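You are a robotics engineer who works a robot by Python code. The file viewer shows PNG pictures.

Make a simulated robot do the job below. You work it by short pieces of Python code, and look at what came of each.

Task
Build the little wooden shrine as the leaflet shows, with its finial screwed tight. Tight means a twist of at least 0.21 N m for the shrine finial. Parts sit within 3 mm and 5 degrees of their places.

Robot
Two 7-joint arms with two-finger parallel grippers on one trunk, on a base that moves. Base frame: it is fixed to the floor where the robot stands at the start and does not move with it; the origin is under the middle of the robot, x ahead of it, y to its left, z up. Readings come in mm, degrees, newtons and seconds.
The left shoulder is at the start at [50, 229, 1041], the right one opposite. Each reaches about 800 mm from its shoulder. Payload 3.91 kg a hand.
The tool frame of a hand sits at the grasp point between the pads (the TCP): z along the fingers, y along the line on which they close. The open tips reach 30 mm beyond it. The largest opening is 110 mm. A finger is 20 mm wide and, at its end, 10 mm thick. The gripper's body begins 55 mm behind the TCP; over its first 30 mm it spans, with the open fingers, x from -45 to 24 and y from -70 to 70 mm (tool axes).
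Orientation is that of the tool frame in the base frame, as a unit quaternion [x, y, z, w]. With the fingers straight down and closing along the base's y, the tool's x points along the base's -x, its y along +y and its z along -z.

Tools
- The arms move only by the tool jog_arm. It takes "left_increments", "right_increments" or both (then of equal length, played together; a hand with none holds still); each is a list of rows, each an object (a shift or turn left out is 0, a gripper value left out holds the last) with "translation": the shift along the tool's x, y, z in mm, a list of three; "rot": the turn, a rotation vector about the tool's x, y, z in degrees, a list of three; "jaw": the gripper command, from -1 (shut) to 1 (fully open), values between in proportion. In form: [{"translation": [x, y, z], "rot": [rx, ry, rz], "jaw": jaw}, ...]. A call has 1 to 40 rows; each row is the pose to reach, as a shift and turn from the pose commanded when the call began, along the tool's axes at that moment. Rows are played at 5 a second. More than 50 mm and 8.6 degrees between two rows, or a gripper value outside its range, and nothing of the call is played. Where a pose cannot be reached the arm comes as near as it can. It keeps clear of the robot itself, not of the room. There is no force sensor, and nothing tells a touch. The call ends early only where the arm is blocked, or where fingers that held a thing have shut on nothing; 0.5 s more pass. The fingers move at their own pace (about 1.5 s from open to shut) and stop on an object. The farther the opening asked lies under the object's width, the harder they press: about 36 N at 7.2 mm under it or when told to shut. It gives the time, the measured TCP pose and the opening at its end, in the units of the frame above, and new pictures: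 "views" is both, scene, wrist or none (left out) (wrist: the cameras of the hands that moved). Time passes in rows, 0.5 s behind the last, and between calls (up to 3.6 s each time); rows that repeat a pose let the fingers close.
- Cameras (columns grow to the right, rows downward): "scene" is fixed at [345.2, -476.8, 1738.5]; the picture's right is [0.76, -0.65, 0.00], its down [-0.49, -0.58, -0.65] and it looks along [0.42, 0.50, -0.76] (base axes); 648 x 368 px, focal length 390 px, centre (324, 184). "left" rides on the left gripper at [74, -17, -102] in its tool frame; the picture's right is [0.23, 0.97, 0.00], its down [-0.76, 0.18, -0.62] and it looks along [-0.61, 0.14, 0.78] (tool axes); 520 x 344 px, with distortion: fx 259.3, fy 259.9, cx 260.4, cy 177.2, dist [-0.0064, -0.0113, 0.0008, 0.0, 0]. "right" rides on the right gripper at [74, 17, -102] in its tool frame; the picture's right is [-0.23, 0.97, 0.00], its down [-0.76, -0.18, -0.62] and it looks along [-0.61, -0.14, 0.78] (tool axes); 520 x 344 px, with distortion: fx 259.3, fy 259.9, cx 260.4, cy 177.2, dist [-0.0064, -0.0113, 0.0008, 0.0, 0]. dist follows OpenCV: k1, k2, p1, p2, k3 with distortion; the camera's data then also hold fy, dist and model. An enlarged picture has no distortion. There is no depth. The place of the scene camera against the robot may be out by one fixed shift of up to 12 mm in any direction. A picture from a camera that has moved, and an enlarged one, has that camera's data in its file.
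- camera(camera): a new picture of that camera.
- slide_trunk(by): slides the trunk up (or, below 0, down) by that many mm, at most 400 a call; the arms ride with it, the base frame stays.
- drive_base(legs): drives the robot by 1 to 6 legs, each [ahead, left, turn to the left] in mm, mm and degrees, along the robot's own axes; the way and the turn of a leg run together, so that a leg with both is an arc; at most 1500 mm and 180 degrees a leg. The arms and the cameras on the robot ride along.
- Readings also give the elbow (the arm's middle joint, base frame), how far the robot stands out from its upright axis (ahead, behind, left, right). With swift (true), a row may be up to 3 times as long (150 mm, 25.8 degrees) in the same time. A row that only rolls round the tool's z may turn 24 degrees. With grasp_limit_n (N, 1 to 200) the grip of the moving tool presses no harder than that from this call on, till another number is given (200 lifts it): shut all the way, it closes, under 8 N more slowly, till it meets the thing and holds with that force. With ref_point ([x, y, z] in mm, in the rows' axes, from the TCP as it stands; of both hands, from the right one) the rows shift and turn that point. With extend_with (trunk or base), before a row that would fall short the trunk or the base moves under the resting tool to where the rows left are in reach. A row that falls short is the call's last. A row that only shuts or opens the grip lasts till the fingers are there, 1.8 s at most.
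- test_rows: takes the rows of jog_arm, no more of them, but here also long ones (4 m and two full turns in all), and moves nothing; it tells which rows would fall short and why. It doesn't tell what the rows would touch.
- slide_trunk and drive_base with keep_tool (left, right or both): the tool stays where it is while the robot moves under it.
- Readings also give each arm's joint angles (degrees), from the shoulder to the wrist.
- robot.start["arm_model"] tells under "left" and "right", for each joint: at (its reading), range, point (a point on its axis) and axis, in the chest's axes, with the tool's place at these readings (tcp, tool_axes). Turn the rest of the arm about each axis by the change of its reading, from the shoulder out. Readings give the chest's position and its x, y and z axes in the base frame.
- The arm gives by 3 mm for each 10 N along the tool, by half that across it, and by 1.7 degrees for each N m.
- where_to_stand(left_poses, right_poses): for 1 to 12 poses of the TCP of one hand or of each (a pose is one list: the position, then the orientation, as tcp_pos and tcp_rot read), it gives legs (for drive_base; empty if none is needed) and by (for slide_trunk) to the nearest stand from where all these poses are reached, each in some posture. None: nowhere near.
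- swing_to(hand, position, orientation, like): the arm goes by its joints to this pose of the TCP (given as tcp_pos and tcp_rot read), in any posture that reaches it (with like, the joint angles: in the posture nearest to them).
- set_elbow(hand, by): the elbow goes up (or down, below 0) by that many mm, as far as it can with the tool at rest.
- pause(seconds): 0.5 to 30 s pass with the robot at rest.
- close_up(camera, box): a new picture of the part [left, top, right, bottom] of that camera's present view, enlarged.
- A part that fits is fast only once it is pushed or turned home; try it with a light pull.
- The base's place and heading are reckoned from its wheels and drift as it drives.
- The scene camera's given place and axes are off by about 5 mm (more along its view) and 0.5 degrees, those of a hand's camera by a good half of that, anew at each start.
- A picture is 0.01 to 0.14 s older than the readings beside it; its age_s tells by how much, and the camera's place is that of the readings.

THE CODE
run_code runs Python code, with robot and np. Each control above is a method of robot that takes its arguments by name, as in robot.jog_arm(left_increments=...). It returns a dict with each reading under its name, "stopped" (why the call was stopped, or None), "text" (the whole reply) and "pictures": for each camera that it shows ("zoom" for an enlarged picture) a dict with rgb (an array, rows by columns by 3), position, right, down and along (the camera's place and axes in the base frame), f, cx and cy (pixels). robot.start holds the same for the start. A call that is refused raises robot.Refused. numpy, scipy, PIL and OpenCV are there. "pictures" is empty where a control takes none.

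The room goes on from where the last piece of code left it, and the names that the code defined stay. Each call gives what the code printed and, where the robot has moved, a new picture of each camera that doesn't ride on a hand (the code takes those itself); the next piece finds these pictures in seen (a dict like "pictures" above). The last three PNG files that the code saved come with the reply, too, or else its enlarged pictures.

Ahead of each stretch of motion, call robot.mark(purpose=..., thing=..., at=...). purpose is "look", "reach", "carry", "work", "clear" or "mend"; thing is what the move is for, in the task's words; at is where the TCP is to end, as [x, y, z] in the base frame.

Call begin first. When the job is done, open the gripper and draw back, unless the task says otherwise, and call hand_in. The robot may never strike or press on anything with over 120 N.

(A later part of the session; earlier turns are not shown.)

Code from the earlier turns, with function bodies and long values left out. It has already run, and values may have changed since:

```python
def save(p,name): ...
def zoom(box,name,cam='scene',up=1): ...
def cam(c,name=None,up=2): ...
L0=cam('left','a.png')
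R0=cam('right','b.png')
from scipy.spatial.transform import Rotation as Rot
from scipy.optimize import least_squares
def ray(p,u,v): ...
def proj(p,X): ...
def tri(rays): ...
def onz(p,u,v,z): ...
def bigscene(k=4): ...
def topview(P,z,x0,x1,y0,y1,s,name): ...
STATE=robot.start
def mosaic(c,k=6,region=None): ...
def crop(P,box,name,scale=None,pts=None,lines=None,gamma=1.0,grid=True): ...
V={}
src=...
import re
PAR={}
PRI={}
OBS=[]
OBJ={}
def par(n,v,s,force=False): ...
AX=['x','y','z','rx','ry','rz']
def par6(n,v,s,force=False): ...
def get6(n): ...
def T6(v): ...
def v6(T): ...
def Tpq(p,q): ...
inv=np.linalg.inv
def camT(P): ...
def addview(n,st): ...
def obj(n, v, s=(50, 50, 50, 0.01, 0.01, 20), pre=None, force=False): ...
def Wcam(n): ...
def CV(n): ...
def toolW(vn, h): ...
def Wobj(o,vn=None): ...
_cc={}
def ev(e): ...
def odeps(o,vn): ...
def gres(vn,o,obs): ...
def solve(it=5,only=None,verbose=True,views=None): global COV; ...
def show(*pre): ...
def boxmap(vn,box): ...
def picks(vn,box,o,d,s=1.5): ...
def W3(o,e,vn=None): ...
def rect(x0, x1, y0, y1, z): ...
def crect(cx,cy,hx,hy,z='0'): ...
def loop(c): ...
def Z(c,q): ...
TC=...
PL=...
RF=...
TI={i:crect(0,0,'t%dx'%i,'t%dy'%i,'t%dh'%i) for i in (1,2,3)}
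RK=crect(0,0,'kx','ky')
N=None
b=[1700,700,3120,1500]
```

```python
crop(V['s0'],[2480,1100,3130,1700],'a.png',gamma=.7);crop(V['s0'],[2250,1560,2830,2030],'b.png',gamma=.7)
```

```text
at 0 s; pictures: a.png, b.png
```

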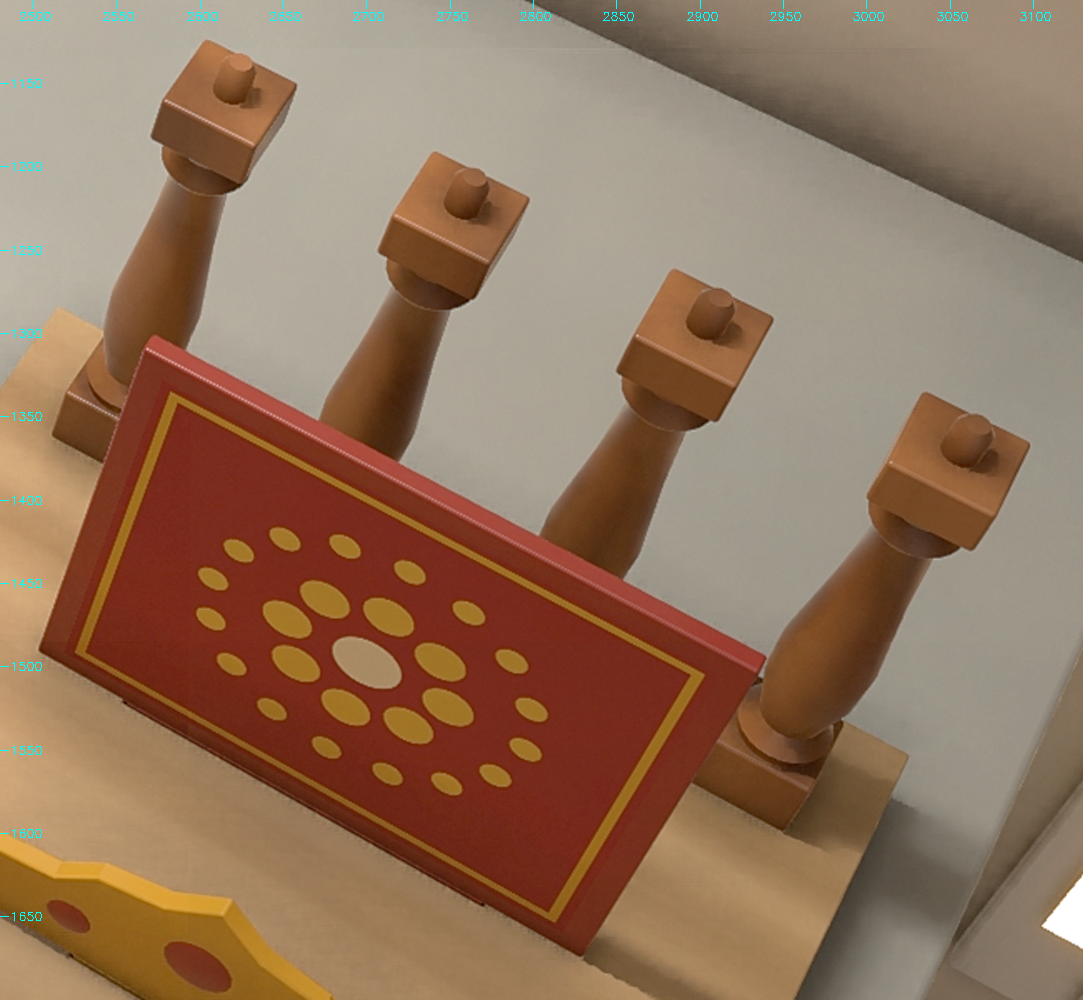

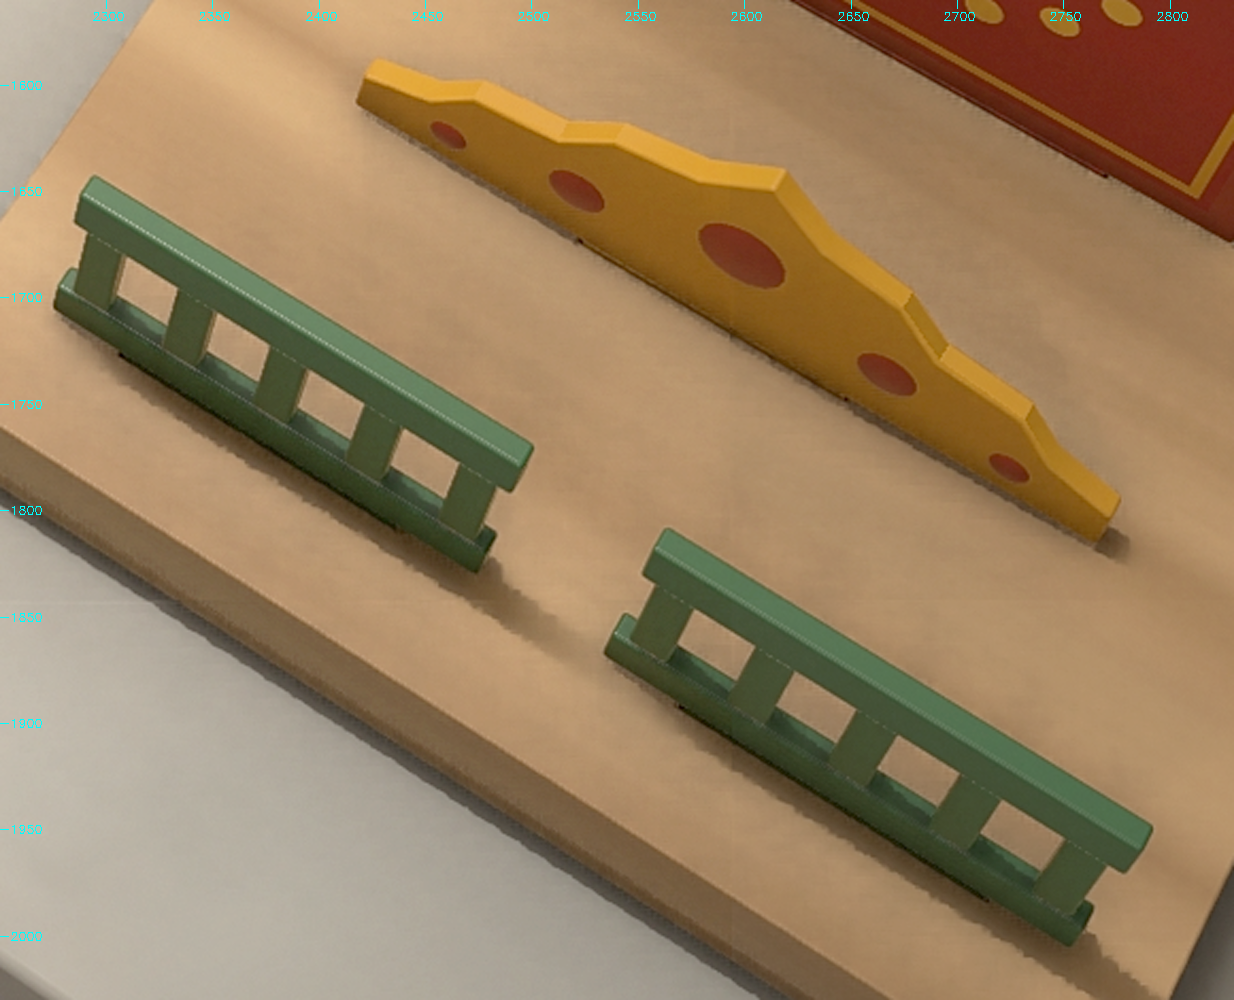

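```python
for n,v in dict(nt=3,nw=75,nh=140,at=3,aw=44,ah=48,et=3,ew=80,eh=45,qs=14,qh=150,qc=16,qb=16,qp=12).items(): par(n,v,30)
sr=(50,50,.05,.3,.3,.5)
obj('panel',[40,0,0,0,0,0],sr,'rack');obj('rail1',[-110,60,0,0,0,0],sr,'rack');obj('rail2',[-110,-60,0,0,0,0],sr,'rack');obj('crest',[-40,0,0,0,0,0],sr,'rack')
for i in range(4): obj('p%d'%(i+1),[115,96-64*i,0,0,0,0],sr,'rack')
b=[2480,1100,3130,1700]
PT=crect(0,0,'qs','qs','qh'); PC=crect(0,0,'qs','qs','qh-qc'); PB=crect(0,0,'qs','qs','qb'); P0=crect(0,0,'qs','qs','0')
picks('s0',b,'p1',{**Z(PT,[(163,100),(206,39),(298,85),(255,149)]),**Z(PC,[(150,137),N,N,(243,185)]),PB[0]:(68,392),P0[0]:(51,435),'0,0,qh+qp':(240,64)},1.5)
picks('s0',b,'p2',{**Z(PT,[(392,215),(434,151),(531,198),(490,266)]),**Z(PC,[(377,251),N,N,(475,301)]),'0,0,qh+qp':(474,179)},1.5)
picks('s0',b,'p3',{**Z(PT,[(634,335),(672,268),(775,318),(737,389)]),**Z(PC,[(616,371),N,N,(718,423)]),'0,0,qh+qp':(719,299)},1.5)
picks('s0',b,'p4',{**Z(PT,[(889,461),(924,391),(1031,444),(998,517)]),**Z(PC,[(866,497),N,N,(974,551)]),PB[3]:(808,793),P0[3]:(784,830),'0,0,qh+qp':(978,425)},1.5)
picks('s0',b,'panel',{**Z(crect(0,0,'nt','nw','nh'),[(146,347),(154,334),(767,658),(760,673)]),**Z(crect(0,0,'nt','nw'),[(39,650),N,N,(582,957)])})
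b=[2250,1560,2830,2030]
AT=crect(0,0,'at','aw','ah');A0=crect(0,0,'at','aw')
picks('s0',b,'rail1',{**Z(AT,[(81,192),(93,174),(535,447),(524,466)]),**Z(A0,[(53,308),N,N,(478,574)])})
picks('s0',b,'rail2',{**Z(AT,[(654,546),(666,527),(1154,828),(1144,849)]),**Z(A0,[(604,653),N,N,(1072,948)])})
picks('r0',[850,900,1950,1500],'rail1',{**Z(A0,[(534,498),N,N,(287,591)])},2.5)
picks('s0',b,'crest',{'-et,ew,0':(357,101),'-et,-ew,0':(1097,543),'-et,0,eh':(774,187),'et,0,eh':(785,169)})
solve(10)
show('o_rack','o_panel','o_rail1','o_rail2','o_crest','o_p1','o_p2','o_p3','o_p4','nt nw nh at aw ah et ew eh qs qh qc qb qp')
TH=13.75; TT=T6([0,0,0,0,0,TH])
def tb(X): return (inv(TT)@np.r_[X,1])[:3]
for o in OBJ: print(o,tb(W3(o,'0,0,0')))
s=CV('s0'); ZT=802
m=boxmap('s0',[1650,400,2450,1150])
def vert(p,base,uv):
    o,d=ray(p,*uv); t=((base-o)[:2]@d[:2])/(d[:2]@d[:2]); return o+t*d
lamp=onz(s,*m((505,815)),ZT+5); print('lamp',tb(lamp),tb(vert(s,lamp,m((539,58)))),tb(vert(s,lamp,m((531,253)))))
print('dome',tb(onz(s,*m((584,543)),ZT+32)),'dish',tb(onz(s,*m((230,578)),ZT+2)),'bead',tb(onz(s,*m((916,699)),ZT+28)),'stem',tb(onz(s,*m((166,905)),ZT+2)))
m=boxmap('s0',[1180,850,1880,1450]); fin=onz(s,*m((715,158)),ZT+2); print('finial',tb(fin),tb(vert(s,fin,m((699,46)))))
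lr=onz(s,*m((586,98)),ZT); print('leaf R',tb(lr)); ll=onz(s,*boxmap('s0',[680,600,1400,1080])((722,46)),ZT); print('leaf L',tb(ll))
for uv,ref in (((556*3,126*3),lr),((376*3,45*3),ll)):
    o,d=ray(s,*uv); o=tb(o); d=TT[:3,:3].T@d; print('leaf top',o+d*(tb(ref)[1]-o[1])/d[1])
for uv in ((345,92),(1070,432),(165,187),(600,572),(820,730)): print('table',tb(onz(s,uv[0]*3,uv[1]*3,ZT)))
```

```text
s0/plinth 0.4(25); s0/tier 0.5(13); l0/plinth 0.3(15); l0/tier 0.4(11); l0/roof 0.3(12); s0/roof 0.4(15); r0/roof 0.2(11); s0/rack 0.5(4); r0/rack 0.5(1); s0/p1 0.4(9); s0/p2 0.2(7); s0/p3 0.3(7); s0/p4 0.4(9); s0/panel 0.2(6); s0/rail1 0.1(6); s0/rail2 0.1(6); r0/rail1 0.3(2); s0/crest 0.1(4)
o_rack [ 890.87 -298.46  824.66   -0.      0.     13.67] +- [5.77 4.56 4.71 0.01 0.01 0.22]
o_panel [38.53 -0.37 -0.    0.05 -0.01 -0.17] +- [0.9  0.54 0.05 0.18 0.29 0.25]
o_rail1 [-112.44   59.9     0.     -0.01    0.01   -0.03] +- [1.23 0.74 0.05 0.26 0.29 0.3 ]
o_rail2 [-112.52  -60.65   -0.     -0.03   -0.01   -0.09] +- [1.25 0.72 0.05 0.26 0.29 0.3 ]
o_crest [-36.73  -0.33   0.    -0.01  -0.    -0.11] +- [0.94 0.49 0.05 0.26 0.3  0.32]
o_p1 [114.77  93.15  -0.     0.02  -0.06  -0.08] +- [1.38 1.07 0.05 0.2  0.25 0.44]
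o_p2 [114.55  30.74   0.     0.01   0.    -0.04] +- [1.65 0.98 0.05 0.29 0.3  0.44]
o_p3 [114.5  -31.63   0.     0.01   0.02   0.  ] +- [1.65 0.96 0.05 0.29 0.3  0.44]
o_p4 [114.38 -93.62   0.     0.17   0.11   0.01] +- [1.38 1.04 0.05 0.18 0.26 0.43]
nt=2.37(0.37) nw=77.19(0.75) nh=140.14(1.86) at=2.28(0.23) aw=47.06(0.45) ah=48.14(1.04) et=2.35(0.50) ew=80.29(0.84) eh=53.42(1.58) qs=12.84(0.16) qh=149.03(1.67) qc=14.51(0.44) qb=20.29(1.13) qp=11.40(0.51)
plinth [726.57 516.34 836.78]
roof [703.39  61.64 832.28]
tier [735.13 307.34 801.96]
rack [ 794.4  -501.65  824.66]
panel [ 832.93 -502.08  824.66]
rail1 [ 682.04 -441.59  824.67]
rail2 [ 681.79 -562.14  824.66]
crest [ 757.67 -501.93  824.66]
p1 [ 909.3  -408.67  824.66]
p2 [ 909.   -471.08  824.66]
p3 [ 908.85 -533.45  824.66]
p4 [ 908.65 -595.44  824.66]
lamp [962.38 -75.74 807.  ] [ 962.43  -75.81 1163.77] [ 962.56  -76.01 1087.23]
dome [1092.5   -26.76  834.  ] dish [1011.02  103.54  804.  ] bead [1097.23 -187.49  830.  ] stem [845.09   7.62 804.  ]
finial [868.95 144.54 804.  ] [869.15 144.36 855.81]
leaf R [866.21 200.49 802.  ]
leaf L [878.83 624.27 802.  ]
leaf top [1021.11  200.49 1063.47]
leaf top [1031.54  624.27 1063.17]
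table [1151.61  964.07  802.  ]
table [1150.16 -654.63  802.  ]
table [708.44 971.34 802.  ]
table [ 566.39 -227.46  802.  ]
table [ 560.39 -548.51  802.  ]
at 0 s; pictures: none, as the robot has not moved
```

```python
l=CV('l0'); r_=CV('r0')
for uv in ((60,612),(270,457),(975,668),(1120,735)): print('floor line',tb(onz(s,uv[0]*3,uv[1]*3,0)))
print('leg foot R',tb(onz(L0,185/2,103/2,0)),tb(onz(R0,392/2,190/2,0)),'leg L',tb(onz(L0,842/2,97/2,0)),'wall',tb(onz(L0,908/2,0,0)),tb(onz(L0,878/2,90/2,0)))
X,e=tri([ray(L0,103/2,165/2),ray(R0,368/2,270/2)]); print('shelf corner',tb(X),e)
X,e=tri([ray(L0,395/2,188/2),ray(R0,628/2,160/2)]); print('tray corner',tb(X),e)
print('shelf edge',tb(onz(L0,300,151/2,X[2]-30)))
def Rtool(yaw=0,pitch=0,roll=0):
    # table axes. yaw 0: fingers down, closing along b, camera towards the robot. pitch>0: fingers lean away from the camera side
    return (Rot.from_euler('z',yaw,degrees=True)*Rot.from_euler('x',roll,degrees=True)*Rot.from_euler('y',-pitch,degrees=True)*Rot.from_quat([0,1,0,0])).as_matrix()
def pose(p,yaw=0,pitch=0,roll=0):
    T=np.eye(4); T[:3,:3]=Rtool(yaw,pitch,roll); T[:3,3]=p; return T
def pq(T): return [float(v) for v in np.r_[T[:3,3],Rot.from_matrix(T[:3,:3]).as_quat()]]
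for kw in (dict(left_poses=[pq(TT@pose([909,-409,975]))],right_poses=[pq(TT@pose([909,-595,975]))]),dict(left_poses=[pq(TT@pose([1092,-27,835]))]),dict(right_poses=[pq(TT@pose([1092,-27,835]))]),dict(left_poses=[pq(TT@pose([790,609,990]))],right_poses=[pq(TT@pose([790,424,990]))])):
    r=robot.where_to_stand(**kw); print(r['text'])
```

```text
floor line [ 45.01 992.41   0.  ]
floor line [598.51 960.47  -0.  ]
floor line [1158.96 -771.45    0.  ]
floor line [ 1201.8  -1068.79     0.  ]
leg foot R [ 619.67 -575.93    0.  ] [ 611.13 -588.55    0.  ] leg L [621.6  906.68   0.  ] wall [435.51 977.91   0.  ] [606.64 982.96   0.  ]
shelf corner [ 681.69 -650.5   229.41] [1.76 1.76]
tray corner [707.07 -58.55 282.17] [8.64 8.64]
shelf edge [659.76 334.82 252.17]
legs: [[900.0, -750.0, 0.0], [0.0, 0.0, 60.0]]
by: 100.0
legs: [[300.0, 150.0, 0.0], [0.0, 0.0, -60.0]]
by: 0.0
legs: [[300.0, 150.0, 0.0], [0.0, 0.0, 90.0]]
by: 0.0
legs: [[225.0, 450.0, 0.0], [0.0, 0.0, 15.0]]
by: 100.0
at 0 s; pictures: scene
```

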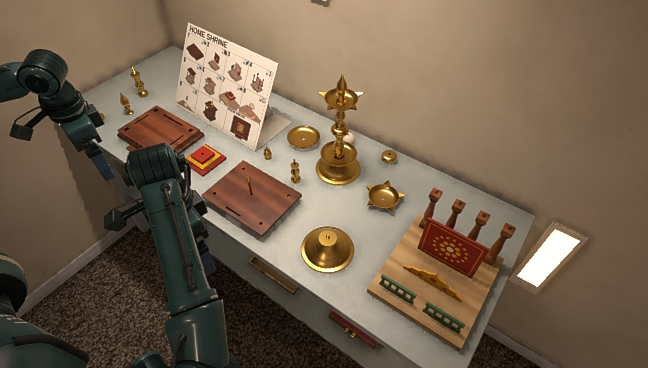

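```python
AM=robot.start['arm_model']
def fk(h,q):
    m=AM[h]; T=np.eye(4); pts=[]
    for i in range(7):
        p=np.array(m['point'][i]); a=np.array(m['axis'][i]); a=a/np.linalg.norm(a)
        pts.append(T[:3,:3]@p+T[:3,3])
        t=np.radians(q[i]-m['at'][i]); K=np.array([[0,-a[2],a[1]],[a[2],0,-a[0]],[-a[1],a[0],0]]); R=np.eye(3)+np.sin(t)*K+(1-np.cos(t))*K@K
        E=np.eye(4); E[:3,:3]=R; E[:3,3]=p-R@p; T=T@E
    M=np.eye(4); M[:3,:3]=np.array(m['tool_axes']).T; M[:3,3]=m['tcp']
    return T@M,np.array(pts)
def ik(h,T,q0,w=0.02):
    rg=np.array(AM[h]['range']); q0=np.clip(q0,rg[:,0]+2.1,rg[:,1]-2.1)
    def f(q):
        F,_=fk(h,q); return np.r_[F[:3,3]-T[:3,3],3*Rot.from_matrix(F[:3,:3]@T[:3,:3].T).as_rotvec(degrees=True),w*(q-q0)]
    r=least_squares(f,q0,bounds=(rg[:,0]+2,rg[:,1]-2),max_nfev=40); return r.x,np.linalg.norm(r.fun[:6])
def lerpT(A,B,t):
    T=np.eye(4); T[:3,3]=A[:3,3]*(1-t)+B[:3,3]*t; T[:3,:3]=A[:3,:3]@Rot.from_rotvec(t*Rot.from_matrix(A[:3,:3].T@B[:3,:3]).as_rotvec()).as_matrix(); return T
def sim(h,q,stand,Ts,names=None):
    C=T6([stand[0],stand[1],stand[3],0,0,stand[2]]); q=np.array(q,float)
    for i,T in enumerate(Ts):
        A=fk(h,q)[0]; B=inv(C)@T; em=0
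        for t in np.linspace(0,1,9)[1:]: q,e=ik(h,lerpT(A,B,t),q); em=max(em,e)
        pts=fk(h,q)[1]; print(h,names[i] if names else i,'err %.1f/%.1f'%(e,em),q.round(0),'elbow',(C[:3,:3]@pts[3]+C[:3,3]).round(0),'d %.0f'%np.linalg.norm(pts[5]-pts[1]))
    return q
for h in AM: 
    q=np.array(AM[h]['at']); 
    print([round(np.linalg.norm(np.subtract(*fk(h,np.r_[q[:3],e,q[4:]])[1][[5,1]]))) for e in (2,10,20,30,40)])
RS=(275,-470,0,1200); PS=(300,500,0,1200)
for h,y in (('left',-90),('left',90),('right',90),('right',-90)):
    print('yaw',y); sim(h,AM[h]['at'],RS,[pose([682,-442 if h=='left' else -562,885],y),pose([833,-502,960],y),pose([909,-409 if h=='left' else -595,985],0,15)],['rail','panel','pillar'])
```

```text
[611, 611, 608, 600, 587]
[611, 611, 608, 600, 587]
yaw -90
left rail err 115.3/115.3 [-64. 145.  43. 122.  90. -33. -10.] elbow [ 567.  -74. 1302.] d 330
left panel err 170.2/170.2 [-64. 145.  53. 107. 102. -34. -26.] elbow [ 567.  -76. 1305.] d 394
left pillar err 126.6/126.6 [-64. 145.  51.  98.  93. -34.  60.] elbow [ 567.  -76. 1304.] d 431
yaw 90
left rail err 115.3/115.3 [-64. 145.  43. 122.  90. -33. 170.] elbow [ 567.  -74. 1302.] d 329
left panel err 170.2/170.2 [-64. 145.  53. 107. 102. -34. 154.] elbow [ 567.  -76. 1305.] d 394
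left pillar err 126.6/126.6 [-64. 145.  51.  98.  93. -34.  60.] elbow [ 567.  -76. 1304.] d 431
yaw 90
right rail err 0.0/0.0 [ 78.  31. -99. 105.  76. -78. -14.] elbow [ 594. -842. 1141.] d 402
right panel err 0.0/0.0 [ 85.   9. -92.  60.  87. -86. -38.] elbow [ 633. -726. 1174.] d 547
right pillar err 0.0/0.0 [ 86.  19. -89.  61.  77. -77.  43.] elbow [ 624. -781. 1181.] d 546
yaw -90
right rail err 0.0/0.0 [  84.   30. -106.  105.   80.  -73.  168.] elbow [ 601. -837. 1166.] d 402
right panel err 0.0/0.0 [ 89.   8. -98.  60.  93. -82. 142.] elbow [ 634. -724. 1190.] d 547
right pillar err 0.0/0.0 [  92.   19. -100.   61.   86.  -72.   44.] elbow [ 625. -779. 1206.] d 546
at 0 s; pictures: none, as the robot has not moved
```

```python
qn=[85,25,-95,80,80,-78,0]
for y in (-90,90):
    sim('left',qn,RS,[pose([720,-380,1100],y),pose([833,-502,960],y),pose([682,-442,885],y),pose([909,-409,985],0,0),pose([909,-471,985],0,10)],['pre','panel','rail','pillar','p2'])
sim('left',qn,PS,[pose([789,516,1000],-90),pose([726,609,900],0),pose([789,609,1000],-90),pose([664,609,1000],0),pose([648,516,1060],-90)],['panel','rail','BL','FL','crest'])
sim('right',qn,PS,[pose([726,424,900],0),pose([789,424,1000],90),pose([664,424,1000],0),pose([664,609,1000],0),pose([703,62,880],0),pose([726,516,1070],0),pose([869,144,850],0),pose([726,516,1140],0)],['rail','BR','FR','FL','roof','roof on','finial','fin on'])
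src2=r'''
ST=0; LOG=[]
def upd(r,quiet=False):
    global STATE
    STATE={**{k:v for k,v in STATE.items() if k not in('pictures','arm_model')},**{k:v for k,v in r.items() if k!='pictures'}}; LOG.append(STATE)
    if r.get('stopped'): print('STOPPED',r['stopped'],r['text'])
    if not quiet: status()
    return r
def SW(): return T6(get6('st%d'%ST)) if 'st%d.x'%ST in PAR else np.eye(4)
def rawT(h): return Tpq(STATE[h+'_tcp_pos'],STATE[h+'_tcp_rot'])
def cur(h): return inv(TT)@SW()@rawT(h)
def ypr(T):
    e=Rot.from_matrix(T[:3,:3]@Rot.from_quat([0,1,0,0]).as_matrix().T).as_euler('ZXY',degrees=True); return np.array([e[0],-e[2],e[1]])
def basepose():
    x,y,hd=STATE['robot x, y, heading']; return v6(inv(TT)@SW()@T6([x,y,0,0,0,hd]))[[0,1,5]]
def status():
    for h in ('left','right'): T=cur(h); print(h,T[:3,3],'ypr',ypr(T),'gap',STATE[h+'_finger_gap'],'q',STATE[h+'_joint angles'])
    print('t',STATE['clock'],'base',basepose(),'chest z',STATE['chest position'][2],'out',STATE['stands out'])
def ang(A,B): return np.degrees(Rot.from_matrix(A[:3,:3].T@B[:3,:3]).magnitude())
def dense(Ts,blend):
    out=[Ts[0]]
    for i in range(1,len(Ts)):
        A=out[-1]; B=Ts[i]
        if i<len(Ts)-1:
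            C=Ts[i+1]; l1=np.linalg.norm(B[:3,3]-Ts[i-1][:3,3]); l2=np.linalg.norm(B[:3,3]-C[:3,3]); bl=blend[i-1] if hasattr(blend,'__len__') else blend
            P=lerpT(B,Ts[i-1],min(.49,bl/max(l1,1e-6))); Q=lerpT(B,C,min(.49,bl/max(l2,1e-6)))
            out+=[lerpT(A,P,t) for t in np.linspace(0,1,11)[1:]]+[lerpT(lerpT(P,B,t),lerpT(B,Q,t),t) for t in np.linspace(0,1,11)[1:]]
        else: out+=[lerpT(A,B,t) for t in np.linspace(0,1,11)[1:]]
    return out
def prof(n,ramp=3):
    w=np.array([min(1,(i+.7)/ramp,(n-i-.4)/ramp) for i in range(n)]); return w
def row(T0,T,g=None):
    D=inv(T0)@T; r={'translation':[float(v) for v in D[:3,3]],'rot':[float(v) for v in Rot.from_matrix(D[:3,:3]).as_rotvec(degrees=True)]}
    if g is not None: r['jaw']=float(np.clip(g/55-1,-1,1))
    return r
def plan(paths,gaps={},step=42,turn=8,blend=40,ramp=3):
    D={};n=1
    for h,Ts in paths.items():
        d=dense([cur(h)]+list(Ts),blend); c=np.r_[0,np.cumsum([max(np.linalg.norm(a[:3,3]-b[:3,3])/step,ang(a,b)/turn,1e-9) for a,b in zip(d,d[1:])])]; D[h]=(d,c)
        while prof(n,ramp).sum()<c[-1]: n+=1
    u=np.cumsum(prof(n,ramp)); u/=u[-1]; rows={}; PS_={}
    for h,(d,c) in D.items():
        ps=[]
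        for x in u*c[-1]:
            i=min(np.searchsorted(c,x,'right')-1,len(d)-2); ps.append(lerpT(d[i],d[i+1],min(1,(x-c[i])/(c[i+1]-c[i]))))
        rows[h+'_increments']=[row(d[0],p,gaps.get(h)) for p in ps]; PS_[h]=ps
    return rows,PS_
def go(left=None,right=None,gl=None,gr=None,test=False,step=42,turn=8,blend=40,ramp=3,quiet=False,**kw):
    paths={h:(p if isinstance(p,list) else [p]) for h,p in (('left',left),('right',right)) if p is not None}
    rows,ps=plan(paths,{'left':gl,'right':gr},step,turn,blend,ramp)
    if test: print(len(list(rows.values())[0]),'rows:',robot.test_rows(**rows)['text']); return
    r=upd(robot.jog_arm(**rows,**kw),quiet)
    for h in paths: print(' miss',h,cur(h)[:3,3]-paths[h][-1][:3,3],Rot.from_matrix(cur(h)[:3,:3]@paths[h][-1][:3,:3].T).as_rotvec(degrees=True))
    return r
def raw(T): return inv(SW())@TT@T
def mark(purpose,thing,at):
    at=np.array(at,float); at=at[:3,3] if at.ndim==2 else at
    robot.mark(purpose=purpose,thing=thing,at=[float(v) for v in (inv(SW())@TT@np.r_[at,1])[:3]])
def leg(A,B):
    # arc leg from base pose A to B (x,y,heading)
    D=v6(inv(T6([A[0],A[1],0,0,0,A[2]]))@T6([B[0],B[1],0,0,0,B[2]])); t=np.radians(D[5])
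    if abs(t)<1e-6: return [float(D[0]),float(D[1]),0.]
    M=np.array([[np.sin(t),np.cos(t)-1],[1-np.cos(t),np.sin(t)]])/t; v=np.linalg.solve(M,D[:2]); return [float(v[0]),float(v[1]),float(D[5])]
def drive(*stands,**kw):
    global ST
    ps=[basepose()]+list(stands); legs=[leg(a,b) for a,b in zip(ps,ps[1:])]; print('legs',np.array(legs))
    r=robot.drive_base(legs=legs,**kw); par6('st%d'%(ST+1),get6('st%d'%ST),[30,30,.3,.03,.03,2]); ST+=1
    for a in ('z','rx','ry'): PRI['st%d.%s'%(ST,a)]=(0,PRI['st%d.%s'%(ST,a)][1])
    return upd(r)
'''
exec(src2); status()
```

```text
left pre err 0.0/0.0 [ 99.  29. -86.  99.  99. -98. -20.] elbow [ 601. -107. 1247.] d 428
left panel err 0.0/0.0 [ 86.  -3. -93.  48.  89. -85. -38.] elbow [ 632. -280. 1177.] d 573
left rail err 0.0/0.0 [  80.   19. -101.   99.   78.  -78.   -9.] elbow [ 619. -156. 1144.] d 428
left pillar err 0.0/0.0 [ 88.  -7. -91.  19.  89. -88.  26.] elbow [ 630. -297. 1187.] d 608
left p2 err 0.0/0.0 [ 88.  -7. -93.  32.  85. -79.  40.] elbow [ 630. -299. 1188.] d 598
left pre err 0.0/0.0 [ 98.  29. -84.  99.  99. -98. 160.] elbow [ 602. -107. 1243.] d 428
left panel err 0.0/0.0 [ 85.  -3. -92.  48.  88. -85. 142.] elbow [ 632. -280. 1175.] d 573
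left rail err 0.0/0.0 [ 74.  20. -94.  99.  74. -83. 170.] elbow [ 611. -153. 1118.] d 428
left pillar err 0.0/0.0 [ 87.  -7. -89.  19.  88. -88.  26.] elbow [ 630. -297. 1186.] d 608
left p2 err 0.0/0.0 [ 87.  -7. -91.  32.  83. -80.  40.] elbow [ 630. -299. 1186.] d 598
left panel err 0.0/0.0 [ 90.  14. -92.  82.  90. -88. -23.] elbow [ 656.  785. 1199.] d 488
left rail err 0.0/0.0 [ 79.  33. -96. 103.  78. -80.  72.] elbow [ 614.  883. 1145.] d 410
left BL err 0.0/0.0 [ 90.  29. -92.  91.  90. -88. -28.] elbow [ 630.  864. 1199.] d 455
left FL err 0.0/0.0 [ 90.  38. -92. 121.  89. -88.  83.] elbow [ 607.  904. 1198.] d 336
left crest err 0.0/0.0 [ 94.  20. -85. 113.  96. -94.   4.] elbow [ 647.  816. 1225.] d 370
right rail err 0.0/0.0 [ 78.  28. -95. 101.  77. -82.  74.] elbow [ 627.  144. 1137.] d 421
right BR err 0.0/0.0 [ 89.  24. -90.  88.  89. -89. -26.] elbow [ 641.  162. 1195.] d 465
right FR err 0.0/0.0 [ 88.  32. -90. 118.  88. -90.  86.] elbow [ 625.  126. 1191.] d 349
right FL err 0.0/0.0 [ 88.  -3. -90.  89.  88. -90.  93.] elbow [ 658.  308. 1190.] d 462
right roof err 0.0/0.0 [  79.   77. -100.   98.   84.  -69.   22.] elbow [ 437.  -26. 1179.] d 430
right roof on err 0.0/0.0 [ 97.  12. -88.  92.  97. -93.  80.] elbow [ 655.  225. 1240.] d 453
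right finial err 0.0/0.0 [ 76.  40. -96.  56.  89. -71.  16.] elbow [ 590.   85. 1136.] d 558
right fin on err 0.0/0.0 [105.  11. -84.  88. 104. -99.  78.] elbow [ 647.  230. 1280.] d 467
left [ 421.69  186.   1160.2 ] ypr [-13.75   0.     0.11] gap 110.0 q [-11.3, 138.4, 39.5, 94.1, 140.1, -102.1, 32.3]
right [ 398.33 -124.03 1137.9 ] ypr [-13.86  -0.     0.11] gap 110.0 q [119.0, 12.2, -75.8, 75.0, 114.6, -115.2, 72.2]
t 0.0 base [ -0.44  -0.1  -13.85] chest z 1039.4 out [461.0, 295.0, 500.0, 343.0]
at 0 s; pictures: none, as the robot has not moved
```

```python
RS=(275,-420,0)
def atstand(T,stand):
    b=basepose(); return T6([b[0],b[1],0,0,0,b[2]])@inv(T6([stand[0],stand[1],0,0,0,stand[2]]))@T
preR=pose([825,-590,1090],90); preL=pose([680,-400,1050],-90)
mark('reach','back panel',preR)
upd(robot.slide_trunk(by=160,keep_tool='right'))
go(right=atstand(preR,RS),test=True)
go(right=atstand(preR,RS),gr=60)
mark('reach','side rail',preL)
t=pq(raw(atstand(preL,RS)))
upd(robot.swing_to(hand='left',position=t[:3],orientation=t[3:],like=[90,20,-90,100,90,-95,-10]))
```

```text
left [ 420.72  187.06 1320.3 ] ypr [-13.75   0.     0.11] gap 110.0 q [-11.3, 138.4, 39.5, 94.2, 140.1, -102.0, 32.4]
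right [ 397.97 -124.25 1137.8 ] ypr [-13.86  -0.     0.11] gap 110.0 q [103.8, 19.2, -83.4, 96.1, 104.4, -99.4, 79.0]
t 2.9 base [ -0.44  -0.1  -13.85] chest z 1201.2 out [461.0, 295.0, 500.0, 369.0]
14 rows: every row is in reach
left [ 420.7   186.96 1320.8 ] ypr [-13.75   0.     0.11] gap 110.0 q [-11.3, 138.6, 39.6, 93.7, 140.2, -102.4, 32.2]
right [ 492.77 -297.24 1090.6 ] ypr [76.09 -0.24  0.08] gap 59.7 q [96.4, 29.9, -84.9, 74.6, 93.1, -99.6, -44.7]
t 6.1 base [ -0.44  -0.1  -13.85] chest z 1198.7 out [605.0, 295.0, 499.0, 432.0]
 miss right [-0.11 -0.43  0.6 ] [-0.22  0.14 -0.06]
Traceback (most recent call last):
  File "code18", line 11, in <module>
    upd(robot.swing_to(hand='left',position=t[:3],orientation=t[3:],like=[90,20,-90,100,90,-95,-10]))
        ~~~~~~~~~~~~~~^^^^^^^^^^^^^^^^^^^^^^^^^^^^^^^^^^^^^^^^^^^^^^^^^^^^^^^^^^^^^^^^^^^^^^^^^^^^^^
Refused: it found no way there; nothing moved
at 6 s; pictures: scene
```

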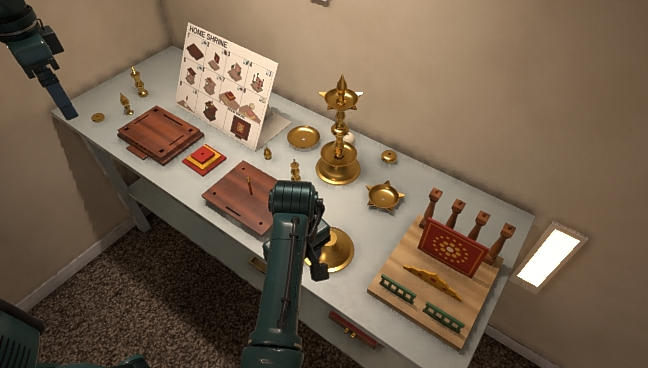

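```python
def shot(tag,scene=None,left=None,right=None):
    mate={}
    for c,rg in (('scene',scene),('left',left),('right',right)):
        if rg is None: continue
        n=c[0]+str(tag); V[n]=mosaic(c,6,None if rg is True else rg); addview(n,ST); V[n]['mate']=mate
        if c!='scene':
            mate[c]=n; print(n,'mount diff',v6(inv(TC[c])@inv(rawT(c))@camT(V[n])))
shot(1,scene=[100,90,330,250],left=[60,110,520,260],right=[0,0,520,250])
crop(V['l1'],[0,0,3120,2064],'a.png');crop(V['r1'],[0,0,3120,2064],'b.png')
q0=np.array(STATE['left_joint angles'])
C=np.eye(4); C[:3,3]=STATE['chest position']
for h in ('left','right'): print(v6(inv(C@fk(h,STATE[h+'_joint angles'])[0])@rawT(h)))
q1,e=ik('left',inv(C)@raw(atstand(preL,RS)),np.array([90,20,-90,100,90,-95,-10.])); print(q1,e)
A=fk('left',q0)[0][:3,3];B=fk('left',q1)[0][:3,3]
for t in np.linspace(0,1,11):
    T,p=fk('left',q0*(1-t)+q1*t); X=T[:3,3]; d=(B-A)/np.linalg.norm(B-A); print(X,np.linalg.norm(np.cross(X-A,d)).round(),p[3],T[:3,2])
```

```text
l1 mount diff [-0.96  0.91  0.47  0.03  0.04 -0.16]
r1 mount diff [-1.97 -2.7  -0.73 -0.04  0.15  0.08]
[ 0.6   0.55  0.53 -0.07  0.01  0.06]
[ 0.33  0.13  1.27 -0.05  0.06  0.06]
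[ 92.55  19.48 -85.4  102.32  93.53 -94.81  -7.01] 0.0007191550321278448
[364.5  281.25 122.63] 0.0 [112.36 424.45 233.26] [ 0.  0. -1.]
[353.19 366.07 107.05] 72.0 [ 70.92 472.16 192.19] [ 0.07 -0.11 -0.99]
[343.46 423.88  64.62] 144.0 [ 47.01 508.36 135.81] [ 0.11 -0.24 -0.97]
[346.   446.44   6.19] 200.0 [ 45.17 531.06  72.34] [ 0.11 -0.37 -0.92]
[363.44 431.49 -53.28] 230.0 [ 66.28 539.01  11.21] [ 0.08 -0.48 -0.87]
[ 390.29  383.04 -100.74] 229.0 [107.4  531.85 -38.56] [ 0.01 -0.55 -0.83]
[ 416.35  310.22 -129.66] 199.0 [162.27 510.09 -69.87] [-0.08 -0.57 -0.82]
[ 431.9   225.41 -141.46] 150.0 [222.44 475.1  -78.74] [-0.16 -0.51 -0.84]
[ 432.31  141.7  -143.37] 92.0 [278.74 428.91 -64.88] [-0.2  -0.39 -0.9 ]
[ 420.22   70.44 -144.04] 39.0 [322.84 374.11 -31.6 ] [-0.15 -0.21 -0.97]
[ 404.33   19.29 -148.7 ] 0.0 [348.55 313.54  14.9 ] [-0.  0. -1.]
at 6 s; pictures: a.png, b.png
```

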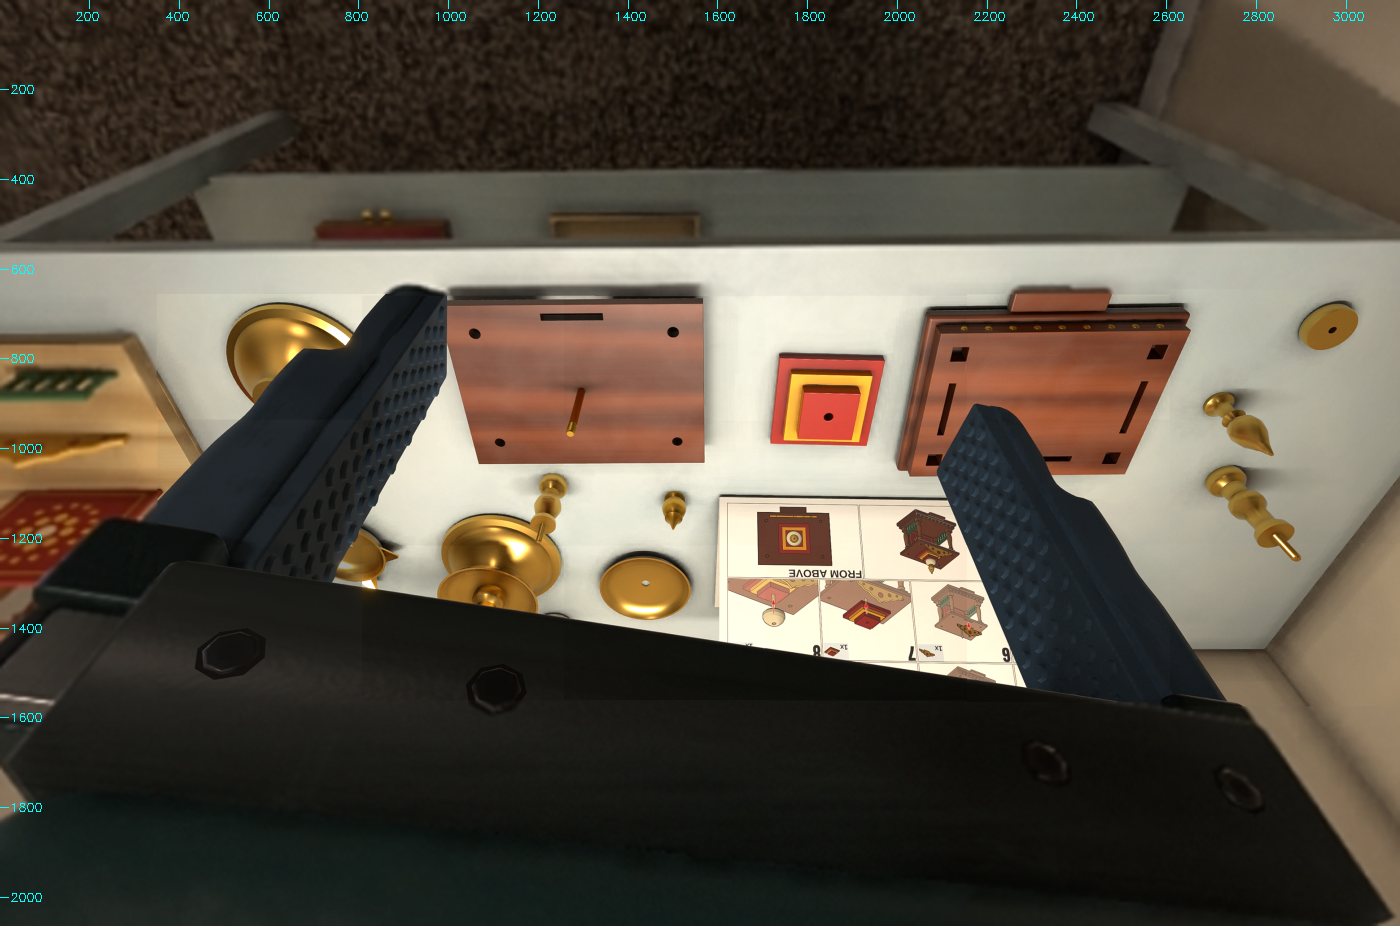

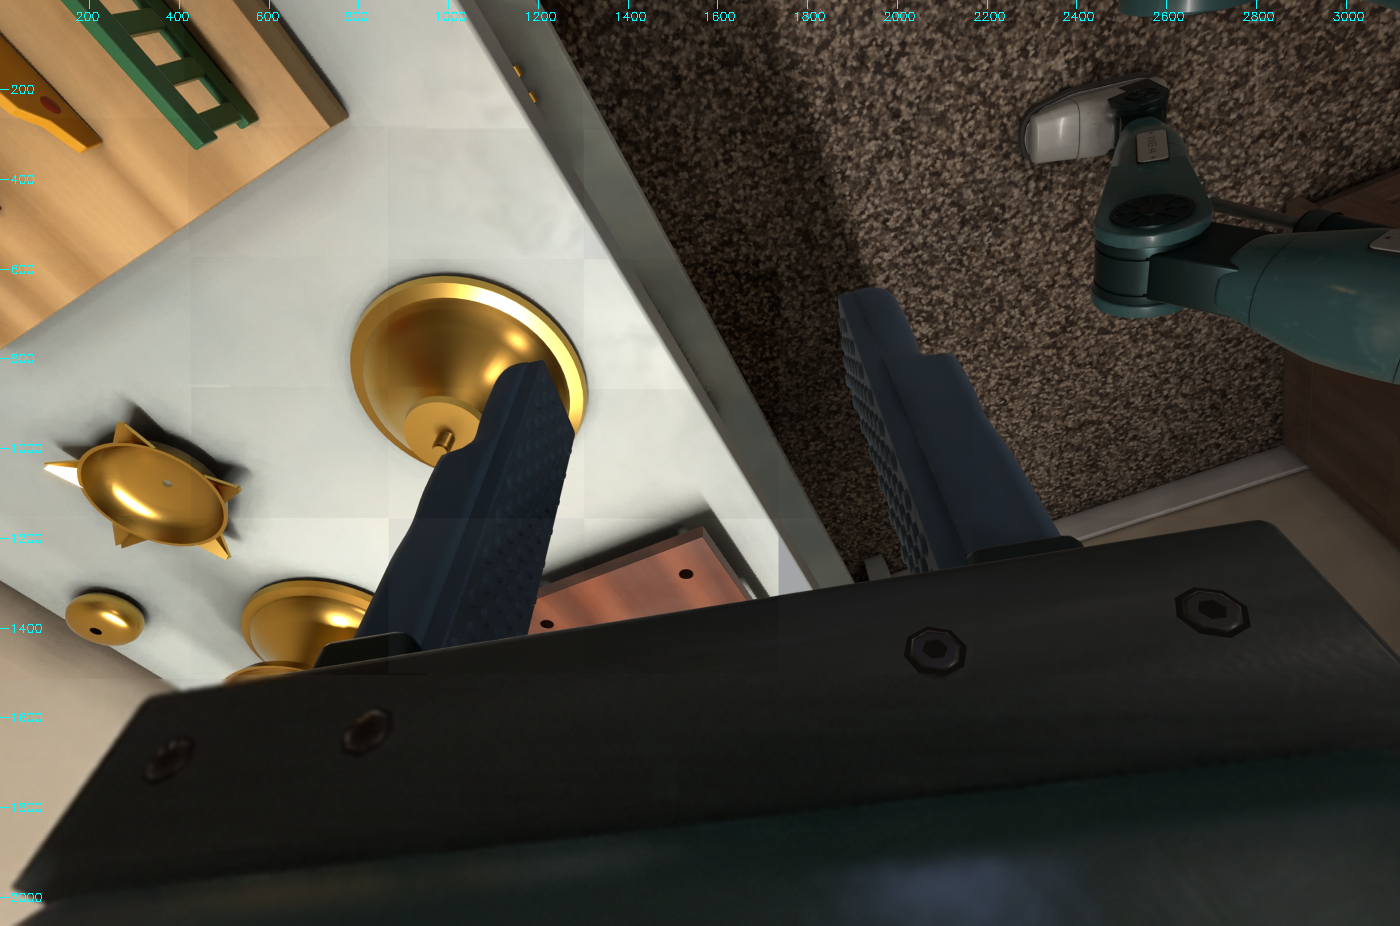

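```python
for bb in (-330,-300,-270):
    preL=pose([680,bb,1050],-90)
    q1,e=ik('left',inv(C)@raw(atstand(preL,RS)),np.array([90,20,-90,100,90,-95,-10.]))
    A=fk('left',q0)[0][:3,3];B=fk('left',q1)[0][:3,3]; d=(B-A)/np.linalg.norm(B-A)
    Xs=[fk('left',q0*(1-t)+q1*t)[0][:3,3] for t in np.linspace(0,1,21)]
    dev=max(np.linalg.norm(np.cross(X-A,d)) for X in Xs); print(bb,q1,dev,min(X[2] for X in Xs))
    if dev<180: break
mark('reach','side rail',preL)
t=pq(raw(atstand(preL,RS)))
upd(robot.swing_to(hand='left',position=t[:3],orientation=t[3:],like=[float(v) for v in q1]))
r1=CV('r1'); m=boxmap('r1',[0,0,3120,2064])
print('foot',onz(r1,*m((1025,140)),0),onz(r1,*m((1030,140)),50),'cab',tb(onz(r1,*m((1285,445)),0)),tb(onz(r1,*m((1290,205)),0)))
o,d=ray(r1,*m((1095,260))); print('knee',o+d*(0-o[1])/d[1])
```

```text
-330 [ 92.4   32.19 -85.1  109.89  94.03 -95.11 -12.13] 221.89329015534258 -148.70027845320624
-300 [ 92.36  37.61 -85.   112.24  94.19 -95.26 -15.2 ] 217.4200232801101 -148.70024219504168
-270 [ 92.34  42.98 -84.92 114.04  94.3  -95.4  -18.76] 213.01779359448645 -148.70020033791587
left [ 428.76   48.69 1049.3 ] ypr [-103.75   -0.     -0.16] gap 110.0 q [90.1, 42.6, -82.7, 113.8, 93.3, -96.8, -18.8]
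right [ 492.65 -296.9  1090.9 ] ypr [76.09 -0.24  0.08] gap 59.7 q [96.2, 30.0, -85.0, 74.8, 93.0, -99.4, -44.6]
t 10.3 base [ -0.44  -0.1  -13.85] chest z 1200.4 out [605.0, 295.0, 486.0, 432.0]
foot [ 91.24 136.04   0.  ] [102.4  121.79  50.  ] cab [-253.34  973.03    0.  ] [-255.57  416.28    0.  ]
knee [304.36   0.   714.9 ]
at 10 s; pictures: scene
```

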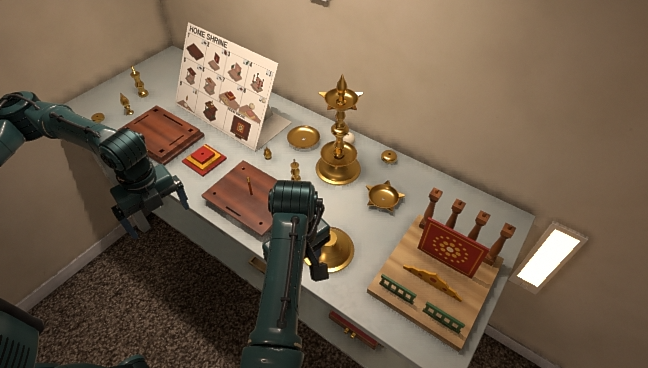

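```python
shot(2,left=[0,0,520,260])
crop(V['l2'],[0,0,3120,2064],'a.png')
RS=(290,-430,0)
mark('reach','back panel',[840,-600,1090])
r=drive(RS); print({k:v for k,v in r['pictures']['scene'].items() if k!='rgb'})
cam('left','b.png');cam('right','c.png');
```

```text
l2 mount diff [-0.46  2.41  0.11  0.11 -0.15  0.23]
legs [[ 340.98 -392.7    13.85]]
left [ 686.78 -263.8  1049.8 ] ypr [-89.94   0.07  -0.09] gap 110.0 q [90.1, 42.7, -82.6, 113.8, 93.3, -96.8, -18.8]
right [ 832.01 -584.51 1092.2 ] ypr [89.9  -0.23  0.11] gap 59.7 q [96.2, 30.0, -85.0, 74.7, 93.0, -99.4, -44.6]
t 14.3 base [ 280.9  -411.25    0.35] chest z 1201.6 out [605.0, 295.0, 487.0, 431.0]
{'position': array([ 345.2, -476.8, 1738.5]), 'right': array([ 0.76, -0.65,  0.  ]), 'down': array([-0.49, -0.58, -0.65]), 'along': array([ 0.42,  0.5 , -0.76]), 'f': 390.2, 'cx': 324.0, 'cy': 184.0, 'age_s': 0.032}
at 14 s; pictures: scene, a.png, b.png, c.png
```

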